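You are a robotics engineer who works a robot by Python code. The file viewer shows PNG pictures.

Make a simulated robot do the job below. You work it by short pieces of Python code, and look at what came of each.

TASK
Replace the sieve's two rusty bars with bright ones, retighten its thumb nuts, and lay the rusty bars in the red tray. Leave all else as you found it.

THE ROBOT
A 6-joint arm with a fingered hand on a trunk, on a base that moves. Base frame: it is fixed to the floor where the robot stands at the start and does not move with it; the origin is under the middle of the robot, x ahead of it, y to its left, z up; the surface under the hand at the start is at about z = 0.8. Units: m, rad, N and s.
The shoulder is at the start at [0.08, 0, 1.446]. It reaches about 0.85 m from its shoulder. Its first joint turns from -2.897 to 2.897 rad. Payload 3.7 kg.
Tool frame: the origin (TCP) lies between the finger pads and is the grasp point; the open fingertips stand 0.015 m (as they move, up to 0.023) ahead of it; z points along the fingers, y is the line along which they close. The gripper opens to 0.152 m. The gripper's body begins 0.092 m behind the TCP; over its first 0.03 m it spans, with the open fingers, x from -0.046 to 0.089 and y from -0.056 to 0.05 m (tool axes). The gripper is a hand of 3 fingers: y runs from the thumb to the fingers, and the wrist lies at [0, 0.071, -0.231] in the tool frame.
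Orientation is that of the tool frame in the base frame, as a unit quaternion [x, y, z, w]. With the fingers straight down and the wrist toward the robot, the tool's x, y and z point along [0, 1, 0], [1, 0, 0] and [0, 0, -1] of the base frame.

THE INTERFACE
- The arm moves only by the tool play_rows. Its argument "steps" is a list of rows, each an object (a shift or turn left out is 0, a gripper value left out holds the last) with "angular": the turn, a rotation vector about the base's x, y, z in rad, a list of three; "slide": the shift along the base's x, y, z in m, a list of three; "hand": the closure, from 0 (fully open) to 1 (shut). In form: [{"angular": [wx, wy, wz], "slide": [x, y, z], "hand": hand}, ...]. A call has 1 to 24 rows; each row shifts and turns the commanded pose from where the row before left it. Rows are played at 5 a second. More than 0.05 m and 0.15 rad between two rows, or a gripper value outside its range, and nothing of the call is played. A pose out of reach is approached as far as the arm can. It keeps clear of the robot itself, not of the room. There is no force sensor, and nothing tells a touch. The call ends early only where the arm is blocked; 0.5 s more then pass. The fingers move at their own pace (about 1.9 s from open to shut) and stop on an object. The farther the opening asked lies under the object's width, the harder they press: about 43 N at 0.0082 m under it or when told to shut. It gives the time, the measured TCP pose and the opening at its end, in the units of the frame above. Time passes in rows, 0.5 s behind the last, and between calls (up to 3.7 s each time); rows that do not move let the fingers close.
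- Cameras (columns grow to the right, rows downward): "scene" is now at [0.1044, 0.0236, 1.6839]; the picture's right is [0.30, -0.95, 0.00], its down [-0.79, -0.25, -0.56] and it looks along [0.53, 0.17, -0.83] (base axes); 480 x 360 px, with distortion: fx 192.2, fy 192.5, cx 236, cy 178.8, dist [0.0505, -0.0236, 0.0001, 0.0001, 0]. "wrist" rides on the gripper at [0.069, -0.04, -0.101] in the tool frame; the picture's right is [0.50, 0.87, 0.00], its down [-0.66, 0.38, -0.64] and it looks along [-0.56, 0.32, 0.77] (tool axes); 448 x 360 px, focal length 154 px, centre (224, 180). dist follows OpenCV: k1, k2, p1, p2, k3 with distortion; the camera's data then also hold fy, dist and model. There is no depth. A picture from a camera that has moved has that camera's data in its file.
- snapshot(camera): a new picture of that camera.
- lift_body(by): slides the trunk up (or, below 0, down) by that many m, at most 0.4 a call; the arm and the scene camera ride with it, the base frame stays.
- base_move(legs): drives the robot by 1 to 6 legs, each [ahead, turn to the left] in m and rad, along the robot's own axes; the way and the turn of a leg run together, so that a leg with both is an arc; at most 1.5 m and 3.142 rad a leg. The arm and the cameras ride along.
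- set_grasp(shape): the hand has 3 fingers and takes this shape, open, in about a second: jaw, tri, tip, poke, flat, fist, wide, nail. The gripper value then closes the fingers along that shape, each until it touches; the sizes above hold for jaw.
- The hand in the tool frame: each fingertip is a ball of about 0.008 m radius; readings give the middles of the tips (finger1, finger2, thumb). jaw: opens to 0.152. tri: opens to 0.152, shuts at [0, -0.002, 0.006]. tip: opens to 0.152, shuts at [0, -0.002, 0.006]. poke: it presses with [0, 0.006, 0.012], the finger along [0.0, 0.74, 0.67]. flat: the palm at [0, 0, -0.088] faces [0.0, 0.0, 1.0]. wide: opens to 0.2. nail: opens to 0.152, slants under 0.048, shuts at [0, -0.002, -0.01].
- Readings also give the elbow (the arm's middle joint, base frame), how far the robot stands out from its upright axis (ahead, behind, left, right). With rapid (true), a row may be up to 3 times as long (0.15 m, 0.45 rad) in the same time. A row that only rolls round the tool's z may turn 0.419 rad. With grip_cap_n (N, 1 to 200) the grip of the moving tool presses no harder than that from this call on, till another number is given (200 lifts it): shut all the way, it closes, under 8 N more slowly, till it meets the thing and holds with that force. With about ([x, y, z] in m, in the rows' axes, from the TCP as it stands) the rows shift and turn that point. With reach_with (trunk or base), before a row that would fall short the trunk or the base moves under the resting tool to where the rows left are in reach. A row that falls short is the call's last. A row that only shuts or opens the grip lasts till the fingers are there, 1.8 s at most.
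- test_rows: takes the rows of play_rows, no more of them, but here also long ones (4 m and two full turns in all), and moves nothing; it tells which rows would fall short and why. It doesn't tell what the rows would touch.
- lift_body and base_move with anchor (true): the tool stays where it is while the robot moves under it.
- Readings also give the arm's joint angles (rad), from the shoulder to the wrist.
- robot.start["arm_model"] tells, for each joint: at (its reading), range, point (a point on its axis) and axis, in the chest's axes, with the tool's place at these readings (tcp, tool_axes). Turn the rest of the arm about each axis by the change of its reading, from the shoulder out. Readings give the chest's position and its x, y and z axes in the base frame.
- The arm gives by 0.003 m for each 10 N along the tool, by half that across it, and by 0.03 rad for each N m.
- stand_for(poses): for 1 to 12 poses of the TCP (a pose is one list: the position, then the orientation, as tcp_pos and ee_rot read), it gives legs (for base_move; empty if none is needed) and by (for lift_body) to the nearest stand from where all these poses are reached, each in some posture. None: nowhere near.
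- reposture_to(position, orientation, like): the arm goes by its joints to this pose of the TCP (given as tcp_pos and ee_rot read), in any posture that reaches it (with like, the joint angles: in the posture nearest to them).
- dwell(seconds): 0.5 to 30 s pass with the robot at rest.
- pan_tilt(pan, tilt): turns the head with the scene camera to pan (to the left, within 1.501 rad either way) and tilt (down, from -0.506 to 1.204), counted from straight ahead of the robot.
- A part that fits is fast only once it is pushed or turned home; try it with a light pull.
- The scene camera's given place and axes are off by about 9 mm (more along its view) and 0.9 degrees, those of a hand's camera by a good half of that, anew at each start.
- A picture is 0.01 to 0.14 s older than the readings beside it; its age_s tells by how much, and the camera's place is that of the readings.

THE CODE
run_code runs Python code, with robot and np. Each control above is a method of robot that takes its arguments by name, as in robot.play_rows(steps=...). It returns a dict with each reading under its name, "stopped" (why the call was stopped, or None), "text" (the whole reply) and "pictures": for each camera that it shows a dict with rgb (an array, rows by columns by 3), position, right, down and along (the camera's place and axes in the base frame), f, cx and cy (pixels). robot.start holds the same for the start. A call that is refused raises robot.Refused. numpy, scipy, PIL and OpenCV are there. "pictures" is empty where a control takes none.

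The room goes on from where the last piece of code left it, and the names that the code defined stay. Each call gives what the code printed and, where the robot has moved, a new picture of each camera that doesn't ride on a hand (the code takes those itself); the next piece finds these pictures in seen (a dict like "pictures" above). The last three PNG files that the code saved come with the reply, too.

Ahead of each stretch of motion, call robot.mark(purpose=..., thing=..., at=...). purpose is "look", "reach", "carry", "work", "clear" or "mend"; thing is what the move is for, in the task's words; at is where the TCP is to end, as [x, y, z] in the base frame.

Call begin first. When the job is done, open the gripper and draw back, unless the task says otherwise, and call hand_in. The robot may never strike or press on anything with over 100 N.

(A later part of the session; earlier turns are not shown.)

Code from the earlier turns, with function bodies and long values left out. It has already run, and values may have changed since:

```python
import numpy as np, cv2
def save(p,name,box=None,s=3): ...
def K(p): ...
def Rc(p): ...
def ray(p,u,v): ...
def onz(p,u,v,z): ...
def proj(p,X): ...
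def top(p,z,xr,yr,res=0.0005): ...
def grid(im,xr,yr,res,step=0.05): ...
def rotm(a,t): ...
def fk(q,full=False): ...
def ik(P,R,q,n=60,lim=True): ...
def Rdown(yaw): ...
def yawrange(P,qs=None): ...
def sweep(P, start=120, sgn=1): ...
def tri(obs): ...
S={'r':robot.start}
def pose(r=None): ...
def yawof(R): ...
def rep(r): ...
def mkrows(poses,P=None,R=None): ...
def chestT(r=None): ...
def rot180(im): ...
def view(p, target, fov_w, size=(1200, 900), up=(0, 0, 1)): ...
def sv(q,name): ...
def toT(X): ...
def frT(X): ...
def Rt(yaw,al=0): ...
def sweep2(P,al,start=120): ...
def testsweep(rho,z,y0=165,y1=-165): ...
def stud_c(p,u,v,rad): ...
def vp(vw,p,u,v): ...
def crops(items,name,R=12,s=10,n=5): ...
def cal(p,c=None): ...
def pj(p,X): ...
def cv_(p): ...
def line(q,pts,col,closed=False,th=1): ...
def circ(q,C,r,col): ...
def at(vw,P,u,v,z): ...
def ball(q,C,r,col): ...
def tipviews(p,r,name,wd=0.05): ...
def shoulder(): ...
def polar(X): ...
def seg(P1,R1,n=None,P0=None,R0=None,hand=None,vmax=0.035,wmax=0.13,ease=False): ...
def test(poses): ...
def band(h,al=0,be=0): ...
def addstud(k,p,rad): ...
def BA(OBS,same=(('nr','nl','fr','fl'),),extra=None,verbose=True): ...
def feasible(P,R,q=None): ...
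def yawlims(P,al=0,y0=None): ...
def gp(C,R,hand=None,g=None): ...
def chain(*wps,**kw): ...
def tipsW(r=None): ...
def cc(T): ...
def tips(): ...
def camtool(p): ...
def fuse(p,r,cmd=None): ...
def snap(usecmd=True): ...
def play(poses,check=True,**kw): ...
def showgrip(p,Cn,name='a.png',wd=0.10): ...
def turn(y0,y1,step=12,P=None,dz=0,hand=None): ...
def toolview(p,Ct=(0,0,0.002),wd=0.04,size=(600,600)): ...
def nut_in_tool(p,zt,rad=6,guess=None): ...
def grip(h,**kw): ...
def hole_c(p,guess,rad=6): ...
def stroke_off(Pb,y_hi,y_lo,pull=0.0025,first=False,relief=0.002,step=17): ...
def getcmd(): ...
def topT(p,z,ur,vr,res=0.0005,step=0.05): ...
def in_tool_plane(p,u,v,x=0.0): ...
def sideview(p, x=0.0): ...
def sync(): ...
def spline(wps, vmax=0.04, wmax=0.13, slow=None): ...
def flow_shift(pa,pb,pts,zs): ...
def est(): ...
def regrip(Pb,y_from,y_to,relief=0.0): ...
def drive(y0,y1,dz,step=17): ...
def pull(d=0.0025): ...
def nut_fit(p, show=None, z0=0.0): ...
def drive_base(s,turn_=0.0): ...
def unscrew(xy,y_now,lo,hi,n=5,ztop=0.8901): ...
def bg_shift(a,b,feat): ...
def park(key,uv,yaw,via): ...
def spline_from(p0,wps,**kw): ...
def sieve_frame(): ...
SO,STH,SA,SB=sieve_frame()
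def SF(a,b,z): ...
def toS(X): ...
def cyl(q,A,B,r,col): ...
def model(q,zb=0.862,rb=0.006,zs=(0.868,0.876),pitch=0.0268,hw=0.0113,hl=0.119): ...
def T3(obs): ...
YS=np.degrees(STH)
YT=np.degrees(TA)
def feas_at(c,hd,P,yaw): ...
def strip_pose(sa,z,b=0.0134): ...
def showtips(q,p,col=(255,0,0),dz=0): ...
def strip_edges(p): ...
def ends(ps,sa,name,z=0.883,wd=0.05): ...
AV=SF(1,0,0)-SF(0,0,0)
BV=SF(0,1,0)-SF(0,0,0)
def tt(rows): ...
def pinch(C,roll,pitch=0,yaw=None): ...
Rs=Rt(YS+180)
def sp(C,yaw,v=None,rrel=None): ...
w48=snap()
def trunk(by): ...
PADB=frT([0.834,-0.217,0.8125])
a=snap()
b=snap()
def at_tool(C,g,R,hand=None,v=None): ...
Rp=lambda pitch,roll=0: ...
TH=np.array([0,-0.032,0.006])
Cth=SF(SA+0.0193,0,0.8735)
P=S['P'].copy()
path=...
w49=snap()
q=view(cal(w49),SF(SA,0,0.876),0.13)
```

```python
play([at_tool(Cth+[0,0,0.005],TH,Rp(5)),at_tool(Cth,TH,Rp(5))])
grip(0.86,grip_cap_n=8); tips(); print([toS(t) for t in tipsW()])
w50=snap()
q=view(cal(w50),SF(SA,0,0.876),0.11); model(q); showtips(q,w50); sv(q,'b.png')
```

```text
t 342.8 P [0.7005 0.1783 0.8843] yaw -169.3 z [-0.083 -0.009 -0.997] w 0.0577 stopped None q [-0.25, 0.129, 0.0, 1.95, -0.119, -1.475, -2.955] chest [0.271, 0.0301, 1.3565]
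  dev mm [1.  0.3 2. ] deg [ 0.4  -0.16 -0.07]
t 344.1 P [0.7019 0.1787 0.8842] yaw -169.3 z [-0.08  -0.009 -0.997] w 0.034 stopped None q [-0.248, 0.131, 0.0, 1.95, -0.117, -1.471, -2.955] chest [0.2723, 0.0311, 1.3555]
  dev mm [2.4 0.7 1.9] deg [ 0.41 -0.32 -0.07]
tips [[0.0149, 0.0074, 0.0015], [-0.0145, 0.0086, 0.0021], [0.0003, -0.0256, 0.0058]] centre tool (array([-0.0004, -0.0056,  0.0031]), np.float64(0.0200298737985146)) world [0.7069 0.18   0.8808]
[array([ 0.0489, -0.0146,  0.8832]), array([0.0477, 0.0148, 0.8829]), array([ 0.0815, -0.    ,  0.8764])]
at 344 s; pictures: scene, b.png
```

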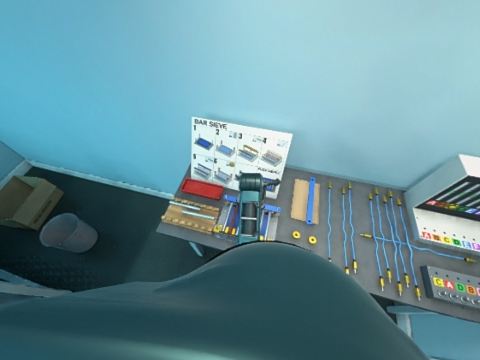

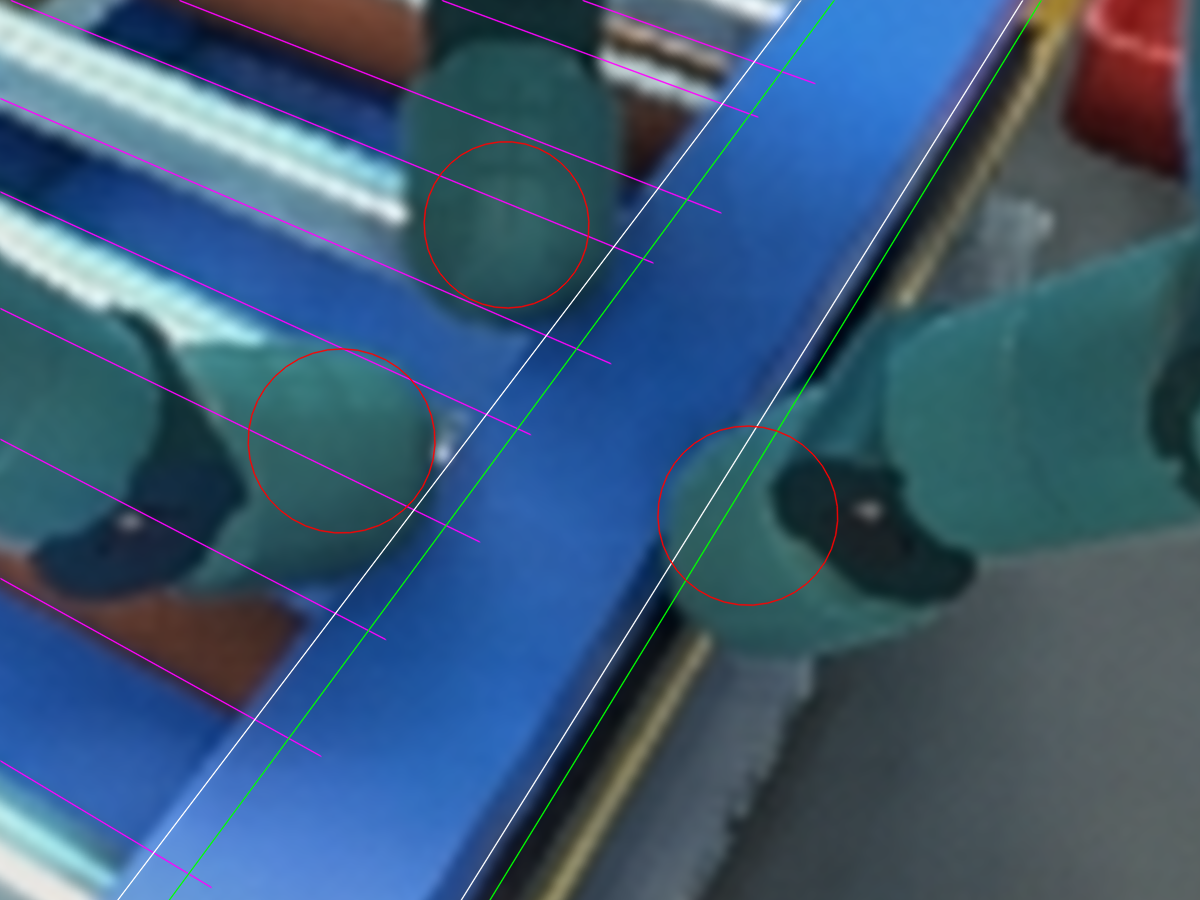

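```python
Cth2=Cth-0.005*AV-[0,0,0.002]
play([(S['P'],S['R'],0.62),at_tool(Cth2,TH,Rp(5))],check=False); tips(); print([toS(t) for t in tipsW()])
grip(0.85); tips(); print([toS(t) for t in tipsW()])
w51=snap()
q=view(cal(w51),SF(SA,0,0.876),0.11); model(q); showtips(q,w51); sv(q,'b.png')
```

```text
t 345.6 P [0.6929 0.1778 0.8824] yaw -169.4 z [-0.08  -0.012 -0.997] w 0.0586 stopped None q [-0.255, 0.112, 0.0, 1.967, -0.12, -1.475, -2.95] chest [0.2705, 0.0313, 1.3566]
  dev mm [-1.6  0.7  2.1] deg [ 0.25 -0.34 -0.06]
tips [[0.0317, 0.0175, 0.0061], [-0.0322, 0.019, 0.0064], [0.0001, -0.0376, 0.0063]] centre tool (array([-0.0007, -0.0005,  0.0063]), np.float64(0.03707340121532189)) world [0.6927 0.1785 0.8761]
[array([ 0.0295, -0.0306,  0.8776]), array([0.028 , 0.0333, 0.8777]), array([0.0844, 0.0009, 0.8731])]
t 350.8 P [0.6986 0.1785 0.8819] yaw -169.3 z [-0.08  -0.009 -0.997] w 0.038 stopped None q [-0.253, 0.115, 0.0, 1.96, -0.12, -1.466, -2.951] chest [0.2725, 0.0316, 1.357]
  dev mm [4.1 1.4 1.6] deg [ 0.41 -0.32 -0.07]
tips [[0.0138, 0.0082, 0.0016], [-0.0141, 0.0083, 0.0022], [0.0, -0.0297, 0.0063]] centre tool (array([-0.0002, -0.0082,  0.0034]), np.float64(0.021539449082413155)) world [0.7062 0.1802 0.8782]
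[array([ 0.0449, -0.0131,  0.8809]), array([0.0447, 0.0148, 0.8805]), array([0.0823, 0.0007, 0.8732])]
at 351 s; pictures: scene, b.png
```

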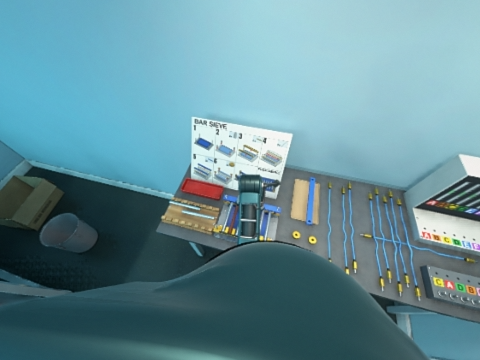

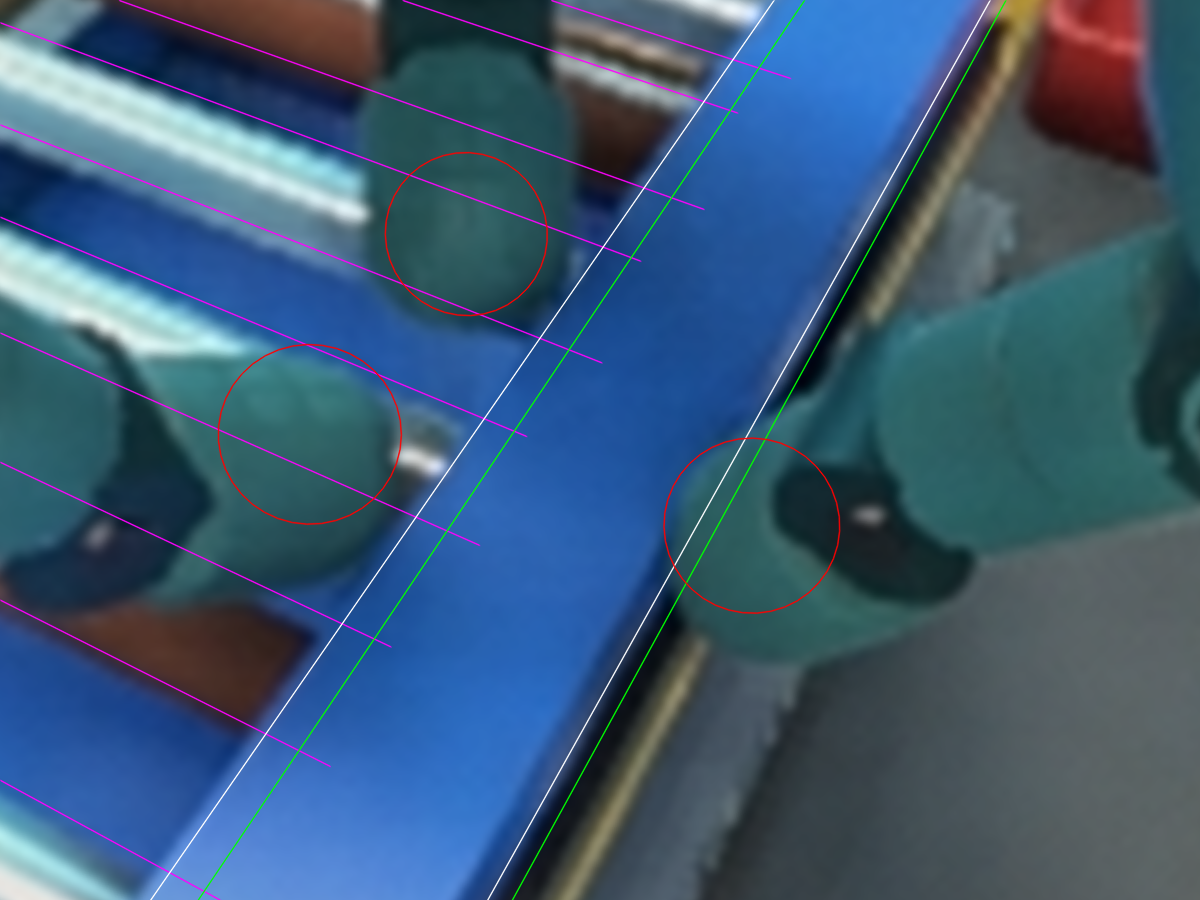

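```python
a0=toS(S['P'])[0]; print(a0)
play([(SF(a0,0,0.8775),Rp(2.5),None),(SF(a0,0,0.875),Rp(0),None)],check=False); tips(); print([toS(t) for t in tipsW()])
play([(SF(SA-0.0145,0,0.875),Rp(0),0.93),(SF(SA-0.0145,0,0.875),Rp(0),1.0)],check=False,grip_cap_n=20); tips(); print([toS(t) for t in tipsW()])
w52=snap()
q=view(cal(w52),SF(SA,0,0.876),0.11); model(q); showtips(q,w52); sv(q,'b.png'); ends([w51,w52],SA,'a.png')
```

```text
0.0489132717431044
t 354.0 P [0.6974 0.1767 0.8789] yaw -169.3 z [ 0.007 -0.001 -1.   ] w 0.038 stopped None q [-0.271, 0.054, 0.0, 2.0, -0.154, -1.363, -2.934] chest [0.2711, 0.0306, 1.3567]
  dev mm [ 2.9 -0.4  3.9] deg [-0.04 -0.41  0.02]
tips [[0.0138, 0.0082, 0.0016], [-0.0141, 0.0083, 0.0022], [0.0, -0.0297, 0.0063]] centre tool (array([-0.0002, -0.0082,  0.0034]), np.float64(0.021539449082413155)) world [0.7054 0.1784 0.8756]
[array([ 0.0435, -0.0147,  0.8773]), array([0.0434, 0.0132, 0.8766]), array([ 0.0814, -0.0009,  0.8728])]
t 355.2 P [0.6983 0.1779 0.8762] yaw -169.3 z [ 0.006  0.001 -1.   ] w 0.0337 stopped None q [-0.269, 0.059, 0.0, 1.991, -0.152, -1.361, -2.936] chest [0.2711, 0.0307, 1.3567]
  dev mm [1.3 0.4 1.2] deg [ 0.03 -0.32  0.02]
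tips [[0.008, 0.0043, -0.0004], [-0.0069, 0.0042, -0.0012], [-0.0001, -0.0284, 0.0055]] centre tool (array([ 0.0007, -0.0112,  0.0013]), np.float64(0.017183008351434156)) world [0.7095 0.1794 0.8749]
[array([ 0.0485, -0.0079,  0.8766]), array([0.0486, 0.007 , 0.8774]), array([0.0812, 0.0002, 0.8709])]
at 355 s; pictures: scene, b.png, a.png
```

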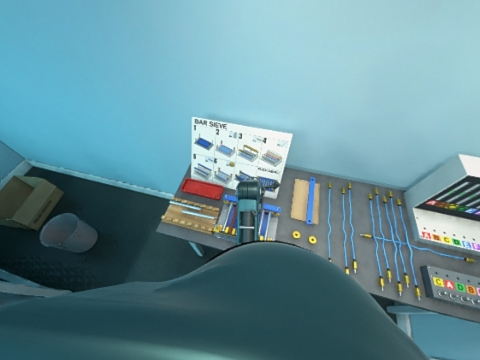

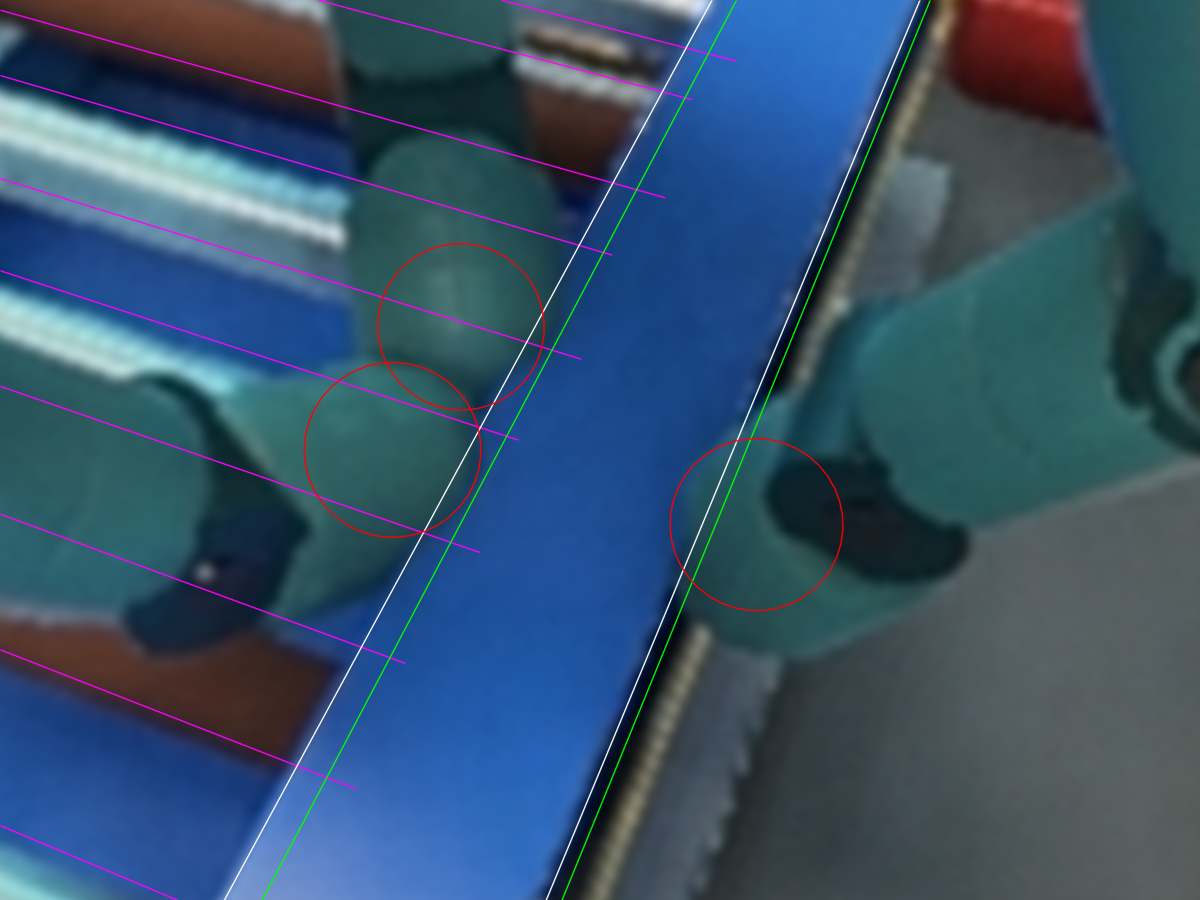

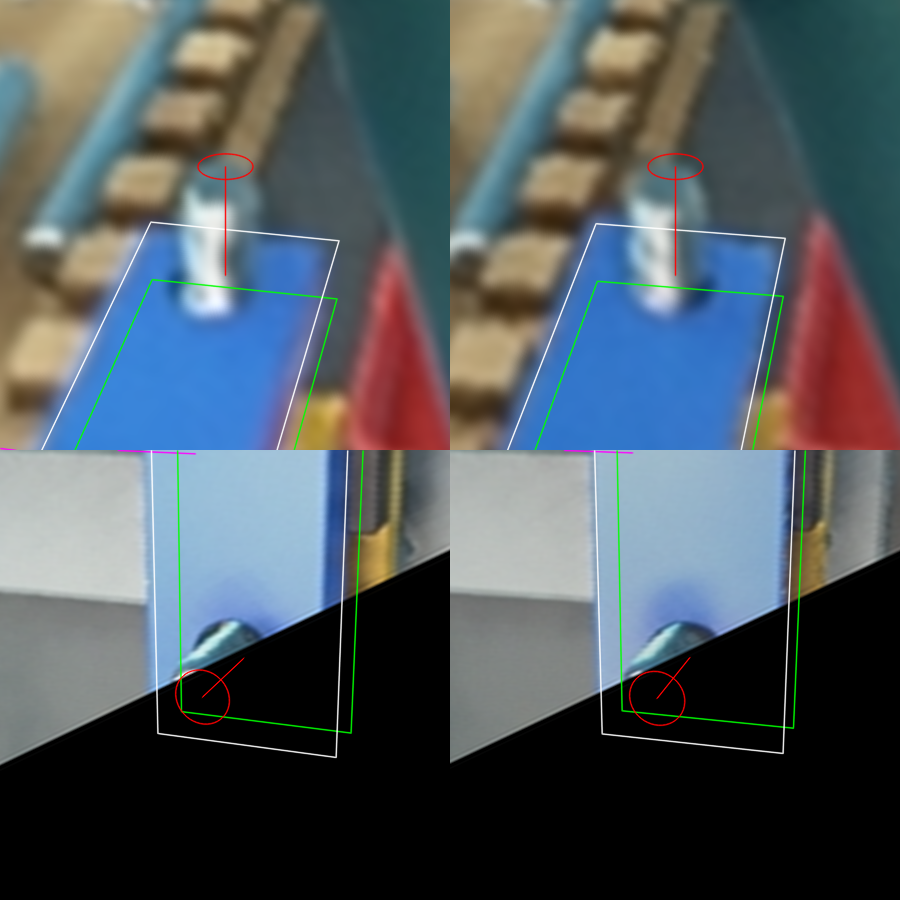

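```python
robot.mark(purpose='carry',thing='far clamp strip (to the pad)',at=frT([0.8475,-0.157,0.82]).tolist())
play([(SF(SA-0.0135,0,z),Rp(0),None) for z in (0.878,0.881)],check=False); tips(); print([toS(t) for t in tipsW()])
w53=snap()
q=view(cal(w53),SF(SA,0,0.88),0.11); model(q); showtips(q,w53); sv(q,'b.png'); ends([w52,w53],SA,'a.png')
```

```text
t 355.9 P [0.6996 0.1782 0.8804] yaw -169.3 z [-0.001 -0.002 -1.   ] w 0.0329 stopped None q [-0.271, 0.065, 0.0, 1.997, -0.152, -1.379, -2.936] chest [0.2736, 0.0307, 1.3567]
  dev mm [ 1.6  0.5 -0.6] deg [-0.09  0.07  0.02]
tips [[0.0073, 0.0038, -0.0015], [-0.0068, 0.0036, 0.0003], [-0.0001, -0.0284, 0.0055]] centre tool (array([ 0.0005, -0.0116,  0.0014]), np.float64(0.01682961186041483)) world [0.7111 0.1799 0.879 ]
[array([ 0.0503, -0.0071,  0.8819]), array([0.0505, 0.007 , 0.8801]), array([0.0825, 0.0003, 0.8749])]
at 356 s; pictures: scene, b.png, a.png
```

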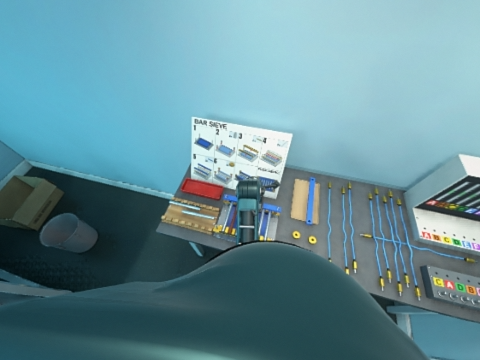

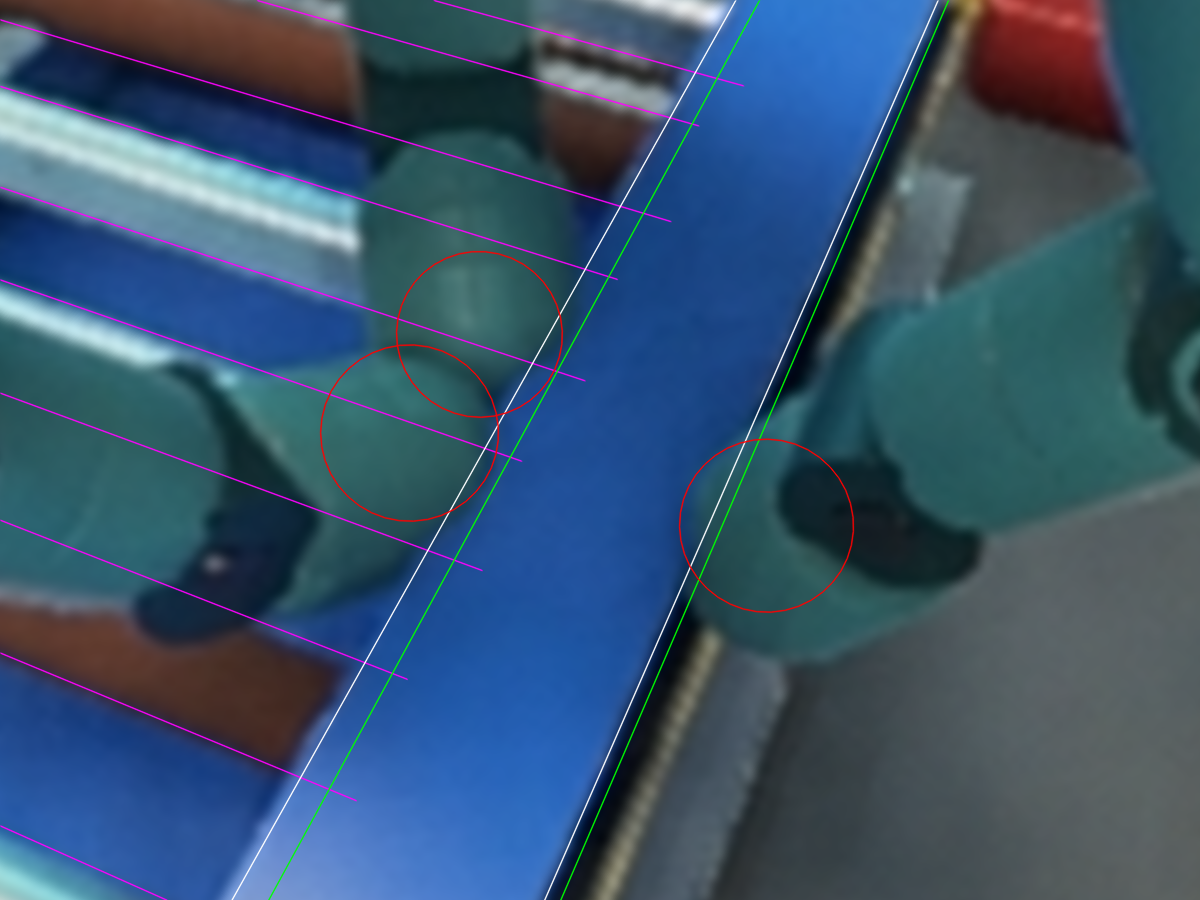

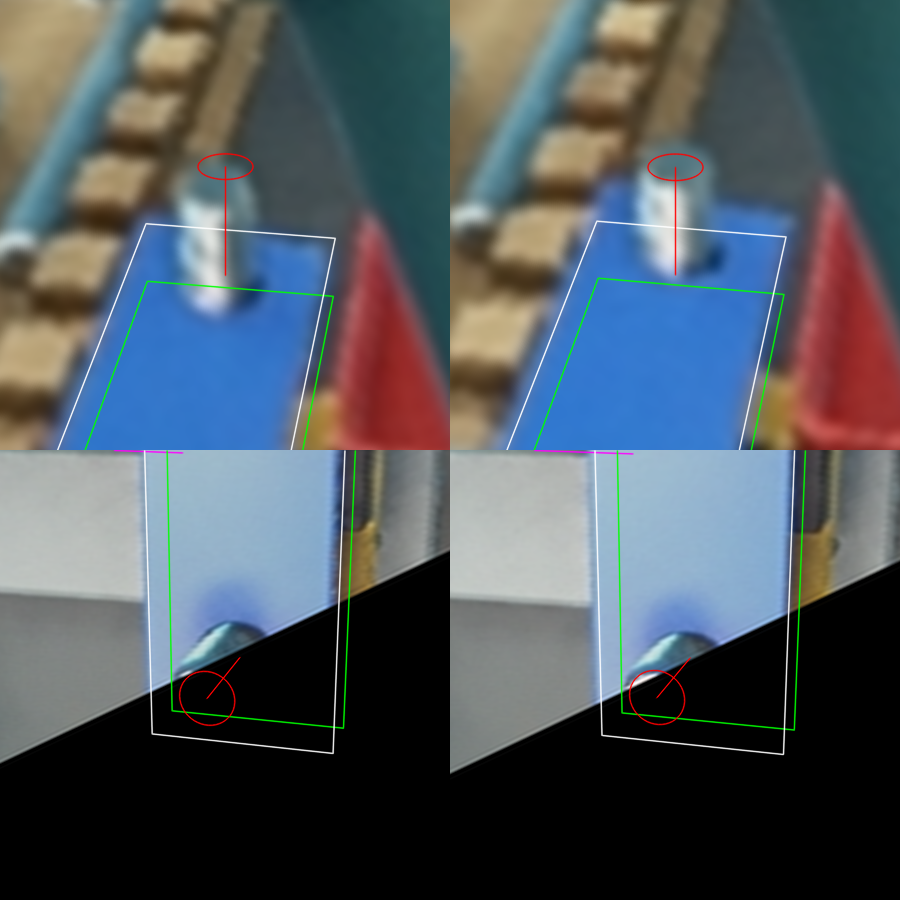

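```python
GF=np.array([0,-0.0123,0.003])
C3=S['P']+S['R']@GF; print(toS(C3))
C3=SF(SA-0.0018,0,C3[2])
play([at_tool(C3+[0,0,0.003],GF,Rp(-2.5)),at_tool(C3+[0,0,0.008],GF,Rp(-5))]); tips(); print([toS(t) for t in tipsW()])
w54=snap()
ends([w52,w53,w54],SA,'a.png')
sv(np.hstack([cv2.resize(x['rgb'][:260,130:350],None,fx=2.7,fy=2.7,interpolation=cv2.INTER_CUBIC) for x in (w52,w53,w54)]),'b.png')
```

```text
[0.0648 0.     0.878 ]
t 356.7 P [0.6978 0.1791 0.8882] yaw -169.4 z [ 0.09   0.018 -0.996] w 0.033 stopped None q [-0.286, 0.005, 0.0, 2.068, -0.182, -1.302, -2.918] chest [0.2731, 0.0308, 1.3568]
  dev mm [0.6 1.5 0.3] deg [ 0.13 -0.28 -0.05]
tips [[0.0073, 0.0038, -0.0015], [-0.0068, 0.0036, 0.0003], [-0.0001, -0.0284, 0.0055]] centre tool (array([ 0.0005, -0.0116,  0.0014]), np.float64(0.01682961186041483)) world [0.7095 0.1806 0.8874]
[array([ 0.0486, -0.0059,  0.8893]), array([0.0489, 0.0082, 0.8876]), array([0.0813, 0.0015, 0.8853])]
at 357 s; pictures: scene, a.png, b.png
```

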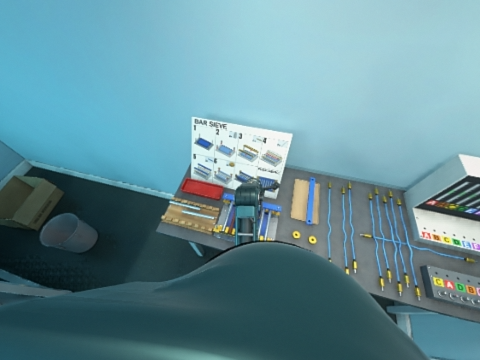

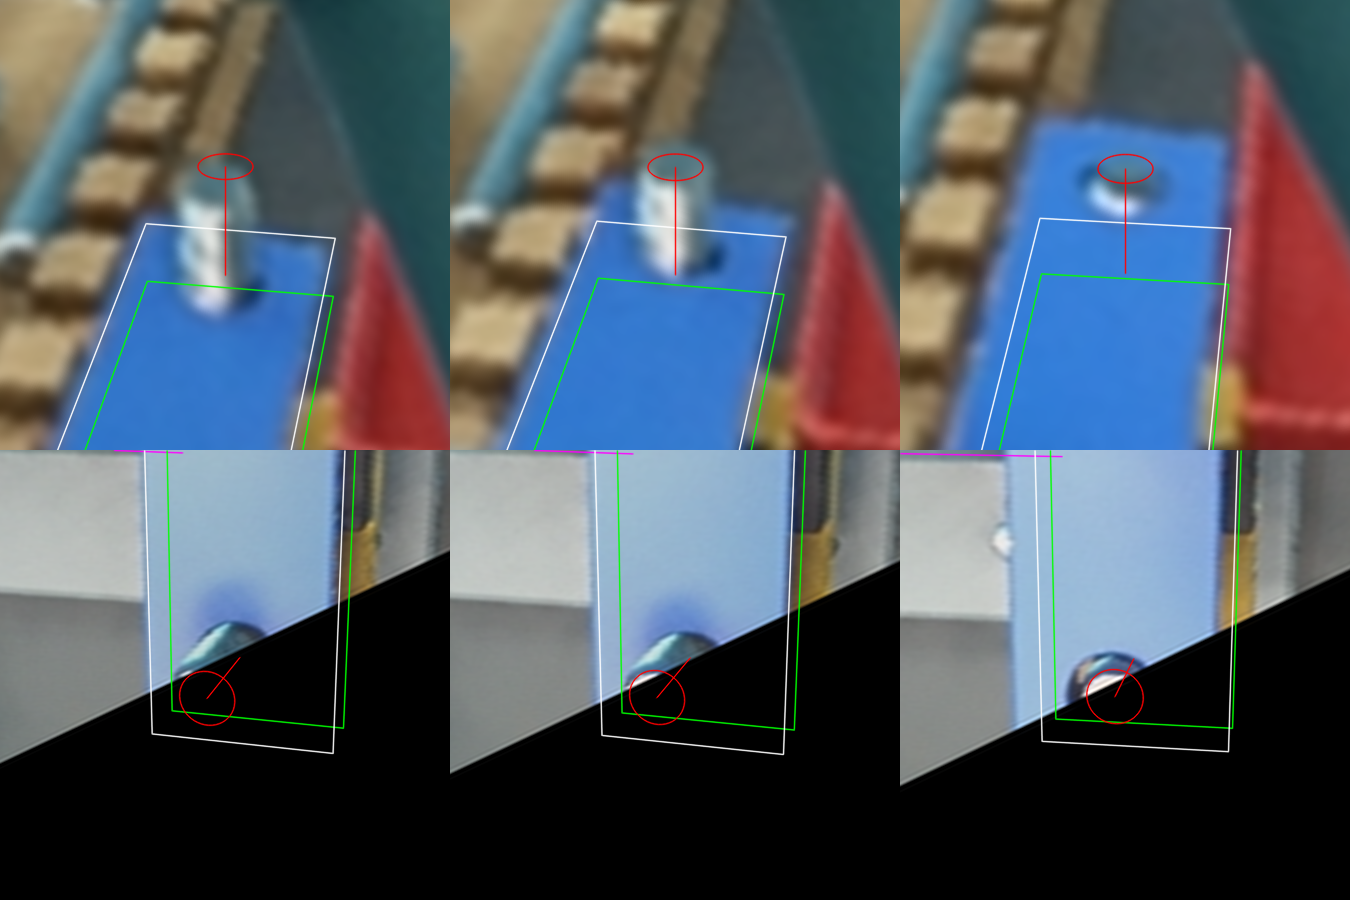

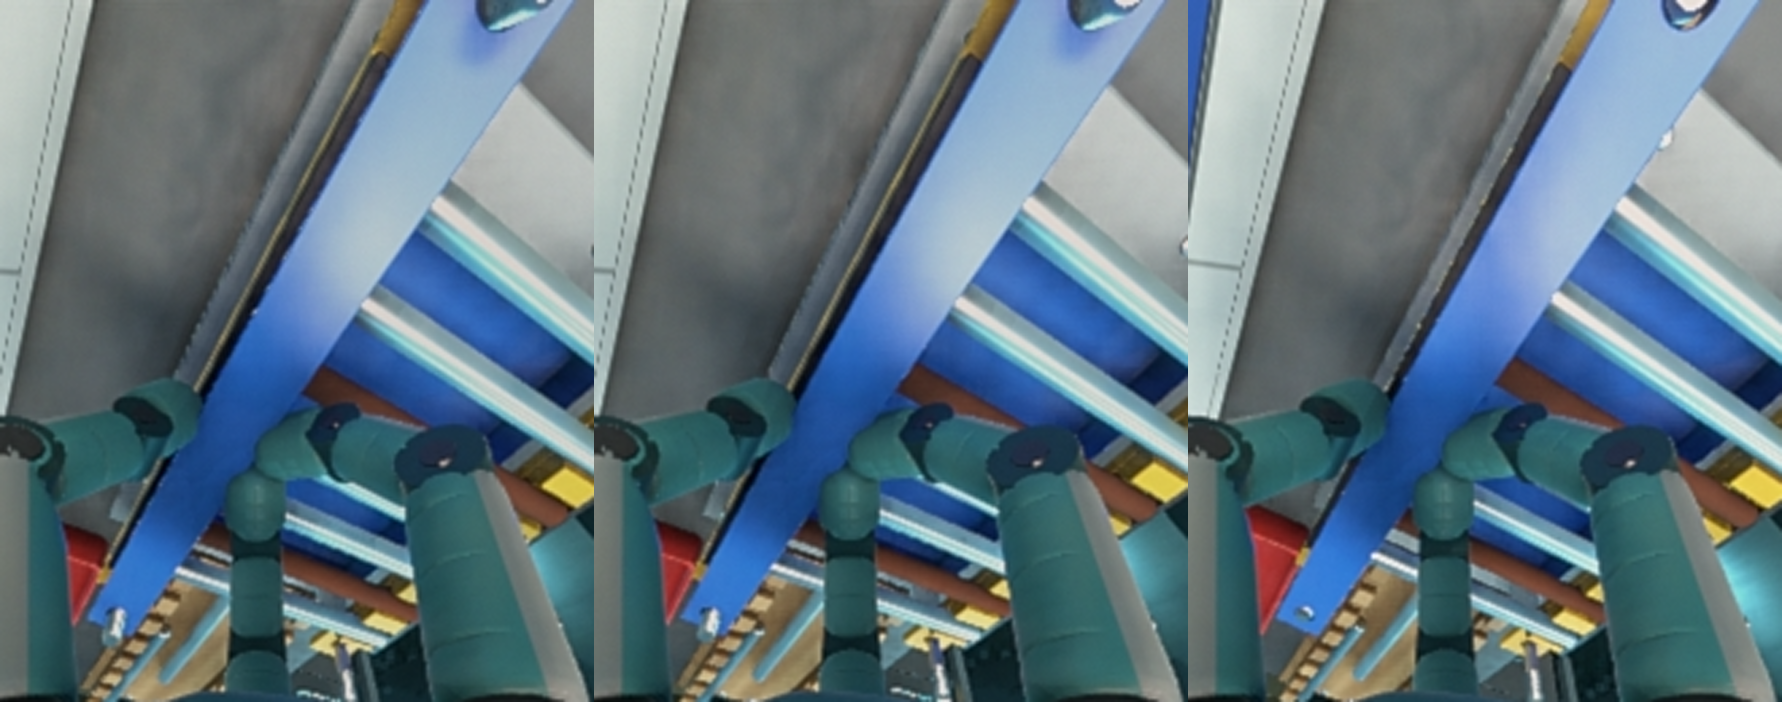

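```python
play([at_tool(C3+[0,0,dz],GF,Rp(-5)) for dz in (0.012,0.018,0.026,0.036)]); tips()
w55=snap()
sv(np.hstack([cv2.resize(x['rgb'][:260,130:350],None,fx=3.5,fy=3.5,interpolation=cv2.INTER_CUBIC) for x in (w54,w55)]),'b.png')
```

```text
t 358.0 P [0.6964 0.1799 0.9159] yaw -169.3 z [ 0.089  0.017 -0.996] w 0.0328 stopped None q [-0.288, 0.04, 0.0, 2.149, -0.178, -1.415, -2.937] chest [0.2708, 0.0312, 1.3569]
  dev mm [-0.8  2.3 -0. ] deg [ 0.04 -0.21  0.04]
tips [[0.0073, 0.0038, -0.0015], [-0.0068, 0.0036, 0.0003], [-0.0001, -0.0284, 0.0055]] centre tool (array([ 0.0005, -0.0116,  0.0014]), np.float64(0.01682961186041483)) world [0.7081 0.1815 0.9151]
at 358 s; pictures: scene, b.png
```

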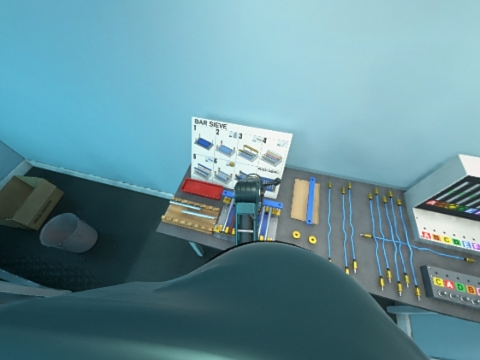

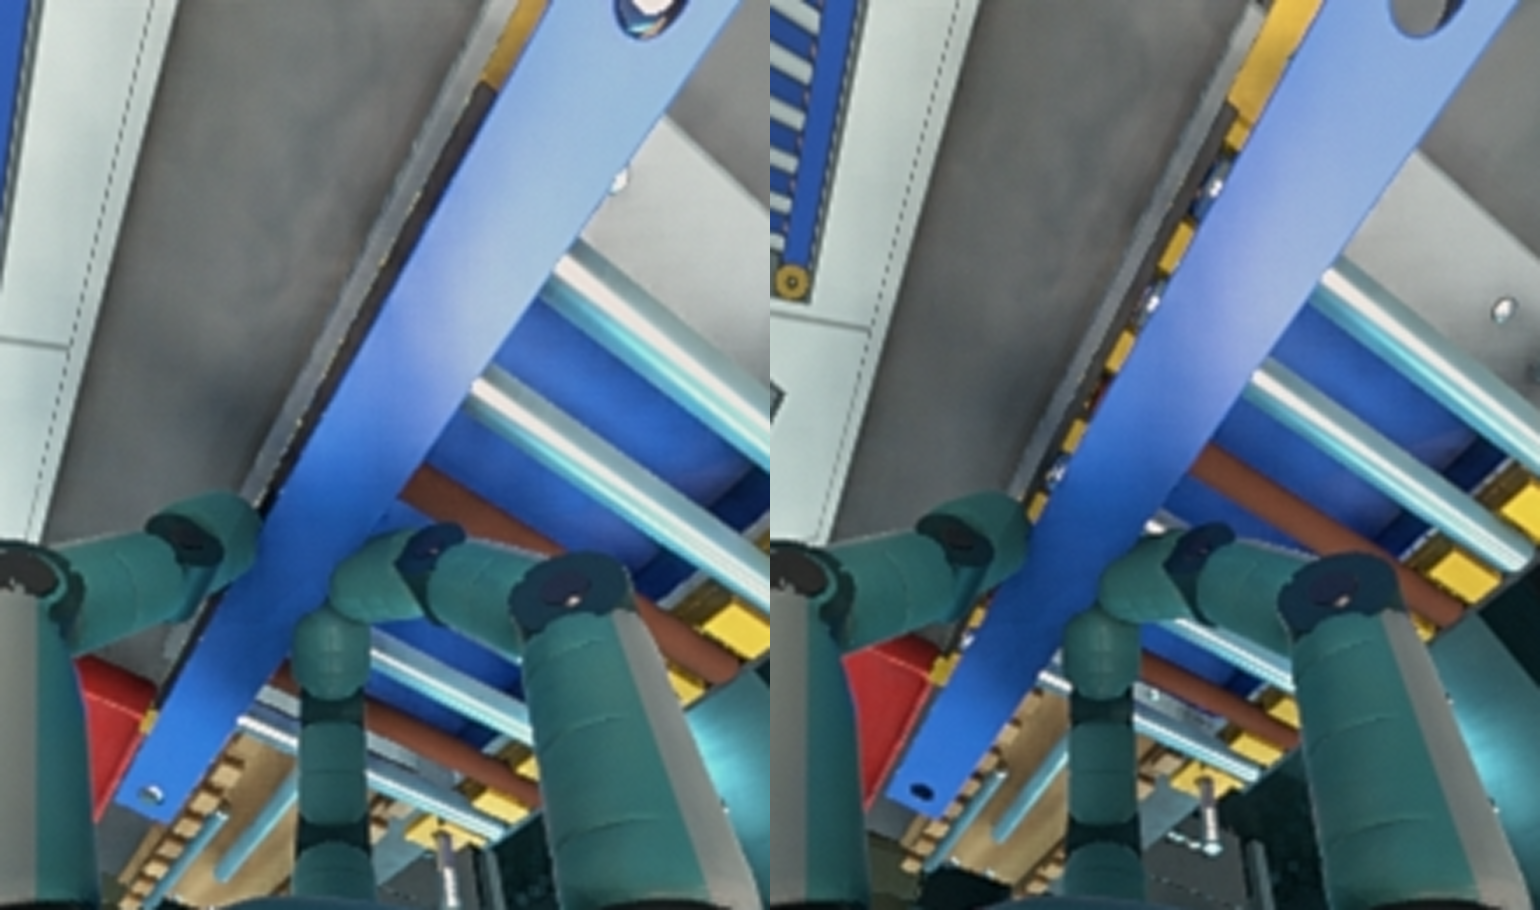

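```python
RREL2=Rs.T@rotm(BV,np.radians(-5))@Rs
PADA=frT([0.8475,-0.171,0.8175])
path=spline([at_tool(frT([0.72,-0.08,0.93]),GF,Rt(160)@RREL2),at_tool(frT([0.76,-0.16,0.925]),GF,Rt(112)@RREL2),at_tool(frT([0.83,-0.171,0.885]),GF,Rt(YT+90)),
             at_tool(PADA+[0,0,0.02],GF,Rt(YT+90),None,0.018),at_tool(PADA,GF,Rt(YT+90),None,0.007)],vmax=0.026,wmax=0.10)
print(len(path)); play(path); tips()
a=snap()
robot.mark(purpose='clear',thing='far clamp strip',at=(PADA+[0,0,0.12]).tolist())
grip(0.69); tips()
b=snap(); wpadA=b
sv(np.hstack([cv2.resize(x['rgb'],None,fx=2,fy=2,interpolation=cv2.INTER_CUBIC) for x in (a,b)]),'a.png')
```

```text
23
t 362.8 P [0.8612 0.0128 0.8214] yaw 101.1 z [ 0.002 -0.002 -1.   ] w 0.0328 stopped None q [0.066, 0.681, 0.0, 0.787, -0.705, -1.417, -1.59] chest [0.271, 0.031, 1.3569]
  dev mm [-0.9 -0.   0.9] deg [-0.1  -0.13 -0.32]
tips [[0.0073, 0.0038, -0.0015], [-0.0068, 0.0036, 0.0003], [-0.0001, -0.0284, 0.0055]] centre tool (array([ 0.0005, -0.0116,  0.0014]), np.float64(0.01682961186041483)) world [0.863  0.0013 0.82  ]
t 364.1 P [0.8622 0.0113 0.8232] yaw 101.1 z [ 0.005 -0.006 -1.   ] w 0.0467 stopped None q [0.07, 0.682, 0.0, 0.787, -0.709, -1.417, -1.592] chest [0.2711, 0.0305, 1.3568]
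  dev mm [ 0.1 -1.5  2.7] deg [-0.32 -0.26 -0.32]
tips [[0.0261, 0.0163, 0.0059], [-0.0272, 0.0158, 0.0058], [0.0004, -0.0324, 0.0058]] centre tool (array([-0.0004, -0.0009,  0.0058]), np.float64(0.03155880345545862)) world [0.8628 0.0105 0.8174]
at 364 s; pictures: scene, a.png
```

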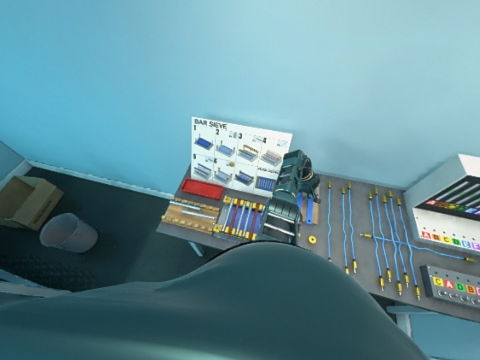

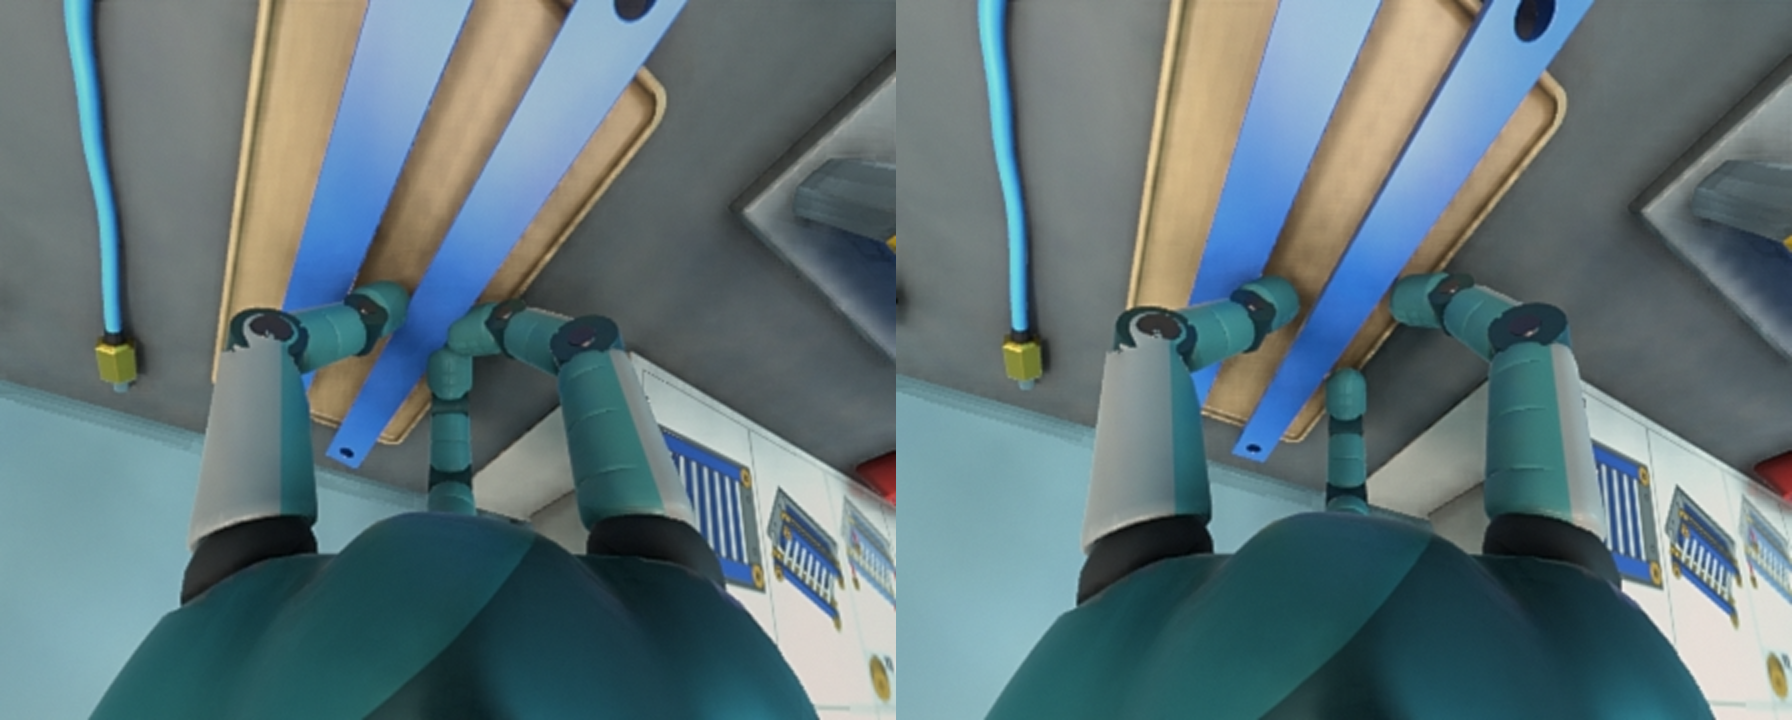

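```python
play([(S['P']+[0,0,0.008],S['R'],None)],check=False)
trunk(0.12)
w56=snap()
GB=np.array([0,-0.0045,0.006])
Rb=Rt(YS+90)
B2=SF(0,0.0536,0.862); B5=SF(0,-0.0268,0.862)
robot.mark(purpose='reach',thing='left rusty bar',at=(B2+[0,0,0.008]).tolist())
path=spline([at_tool(SF(0.07,-0.10,0.935),GB,Rt(104),0.85),at_tool(B2+[0.01,-0.01,0.045],GB,Rb,0.85),at_tool(B2+[0,0,0.022],GB,Rb,0.85,0.015)],vmax=0.035)
play(path); tips()
w57=snap(); save(w57,'a.png',None,2)
q=view(cal(w57),B2,0.13); model(q); showtips(q,w57); showtips(q,w57,(255,255,0),-0.02); sv(q,'b.png'); print([toS(t) for t in tipsW()])
sv(sideview(w57,0.010),'c.png')
```

```text
t 365.0 P [0.8614 0.0139 0.828 ] yaw 101.1 z [ 0.002 -0.004 -1.   ] w 0.0462 stopped None q [0.066, 0.674, 0.0, 0.831, -0.702, -1.445, -1.613] chest [0.2714, 0.0308, 1.3568]
  dev mm [-0.7  1.1 -0.5] deg [-0.22 -0.14 -0.32]
t 367.0 P [0.8624 0.0121 0.9479] yaw 101.1 z [ 0.002 -0.004 -1.   ] w 0.0456 stopped None q [0.066, 0.672, 0.0, 0.836, -0.702, -1.447, -1.616] chest [0.2716, 0.0308, 1.4771]
trunk: cmd diff [-0.1  0.   0.6]
t 369.5 P [0.6343 0.2249 0.8903] yaw 100.6 z [ 0.  0. -1.] w 0.0239 stopped None q [-0.6, 0.218, 0.0, 1.372, -0.621, -1.937, -1.131] chest [0.2714, 0.031, 1.4771]
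  dev mm [-1.4 -0.2  0.3] deg [ 0.    0.   -0.14]
tips [[0.0169, 0.0098, 0.0061], [-0.0172, 0.0099, 0.0059], [-0.0003, -0.0189, 0.0057]] centre tool (array([-0.0002,  0.0005,  0.0059]), np.float64(0.019430877638227904)) world [0.6344 0.2255 0.8844]
[array([-0.0183,  0.068 ,  0.8842]), array([0.0158, 0.0681, 0.8844]), array([-0.0011,  0.0393,  0.8846])]
at 370 s; pictures: scene, a.png, b.png, c.png
```

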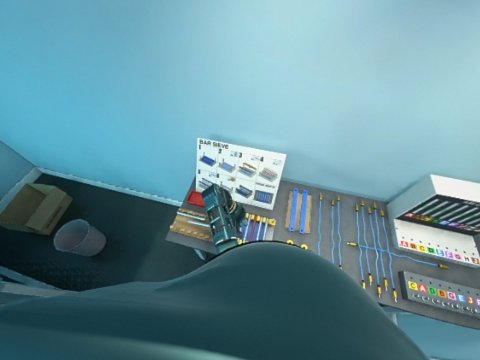

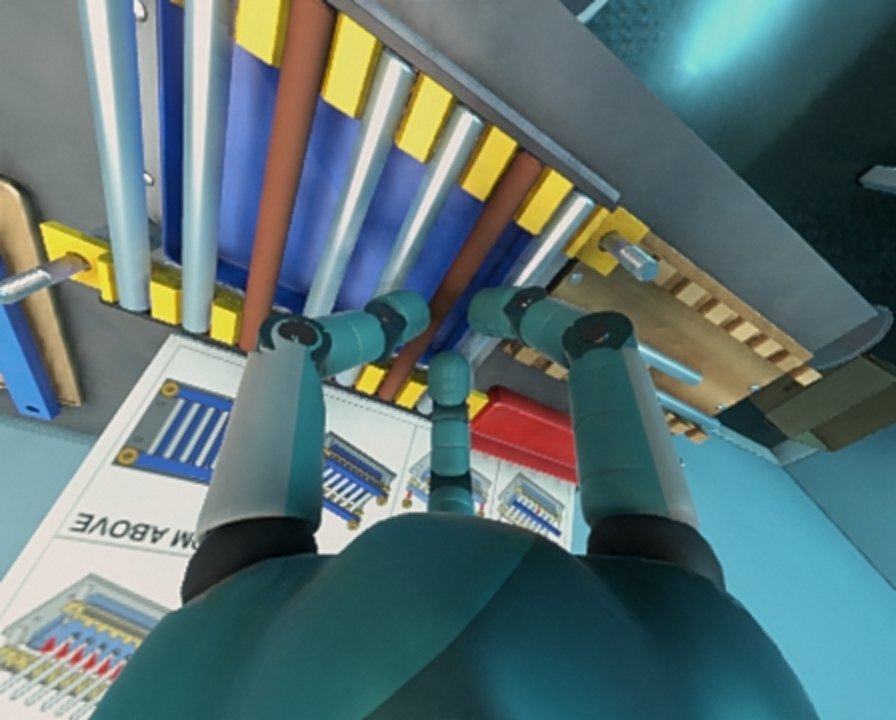

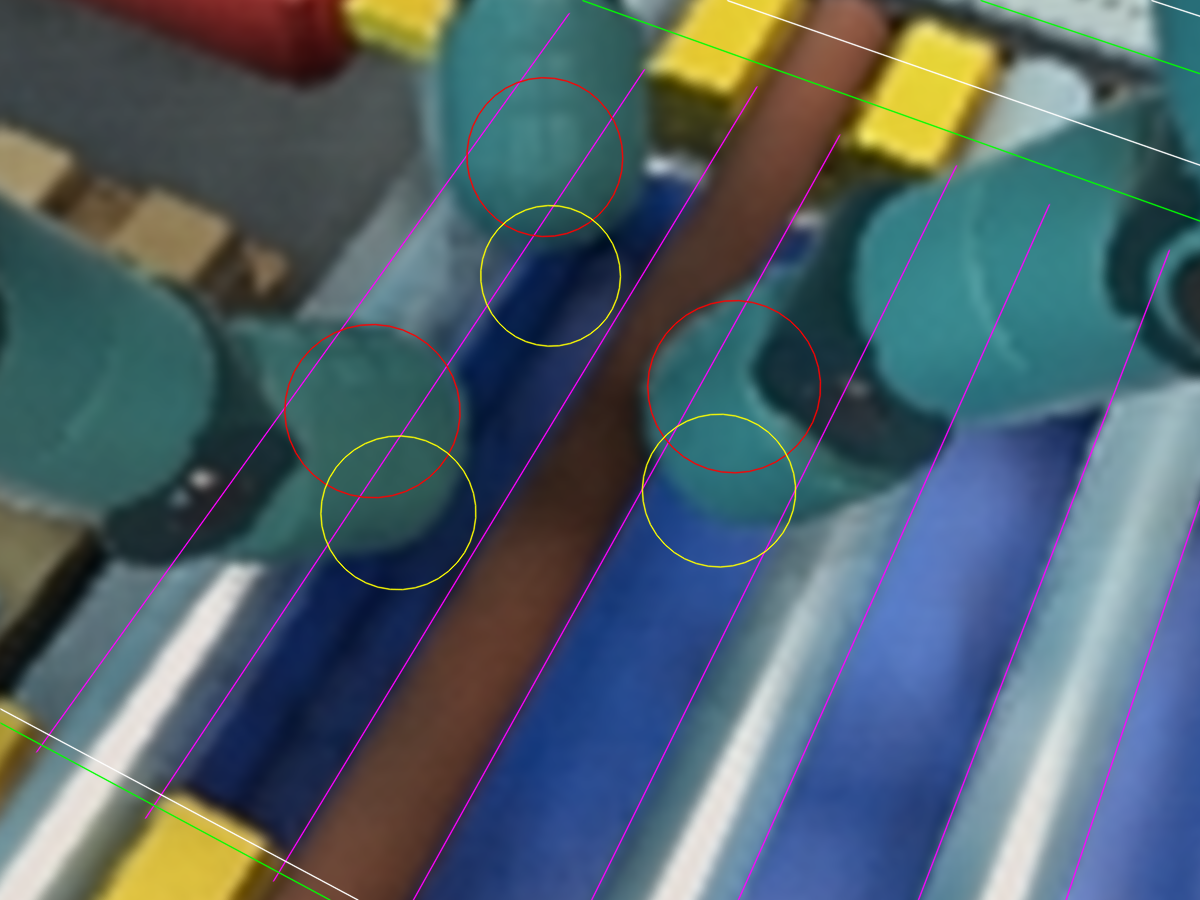

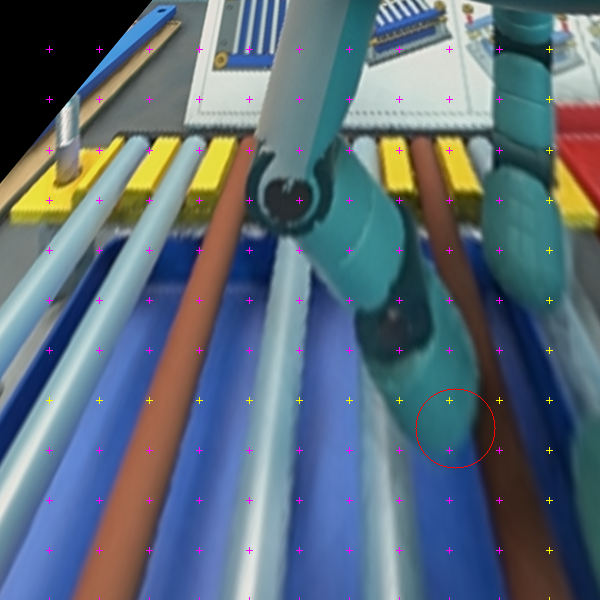

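```python
play([at_tool(B2+[0,0,dz],GB,Rb) for dz in (0.012,0.006,0.002)]); tips(); print([toS(t) for t in tipsW()])
w58=snap()
GB2=np.array([0,-0.0072,0.006])
play([at_tool(B2+[0,0,0.002],GB2,Rb,0.9),at_tool(B2+[0,0,0.002],GB2,Rb,1.0)],check=False,grip_cap_n=15); tips(); print([toS(t) for t in tipsW()])
w59=snap()
ims=[]
for x in (w58,w59):
    q=view(cal(x),B2,0.09,(800,800)); model(q); showtips(q,x); ims.append(q['rgb'])
sv(np.hstack(ims),'a.png')
```

```text
t 370.6 P [0.6349 0.2245 0.8714] yaw 100.6 z [ 0.  0. -1.] w 0.0233 stopped None q [-0.599, 0.229, 0.0, 1.288, -0.606, -1.874, -1.086] chest [0.2711, 0.0305, 1.4771]
  dev mm [-0.8 -0.6  1.4] deg [ 0.    0.   -0.14]
tips [[0.0169, 0.0098, 0.0061], [-0.0172, 0.0099, 0.0059], [-0.0003, -0.018, 0.0048]] centre tool (array([-0.0002,  0.0011,  0.0056]), np.float64(0.019144258477492255)) world [0.6349 0.2257 0.8658]
[array([-0.0178,  0.0675,  0.8653]), array([0.0163, 0.0675, 0.8655]), array([-0.0006,  0.0397,  0.8666])]
t 371.5 P [0.6359 0.2273 0.8719] yaw 100.6 z [ 0.  0. -1.] w 0.0175 stopped None q [-0.607, 0.234, 0.0, 1.278, -0.604, -1.876, -1.077] chest [0.2712, 0.0311, 1.4771]
  dev mm [ 0.7 -0.4  1.9] deg [ 0.    0.   -0.14]
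tips [[0.0059, 0.0042, 0.0019], [-0.0063, 0.0041, 0.0039], [-0.0002, -0.0181, 0.0055]] centre tool (array([-0.0001, -0.0061,  0.0038]), np.float64(0.011961533255325894)) world [0.6371 0.2213 0.8681]
[array([-0.0053,  0.0645,  0.87  ]), array([0.0069, 0.0643, 0.868 ]), array([0.0008, 0.0422, 0.8664])]
at 371 s; pictures: scene, a.png
```

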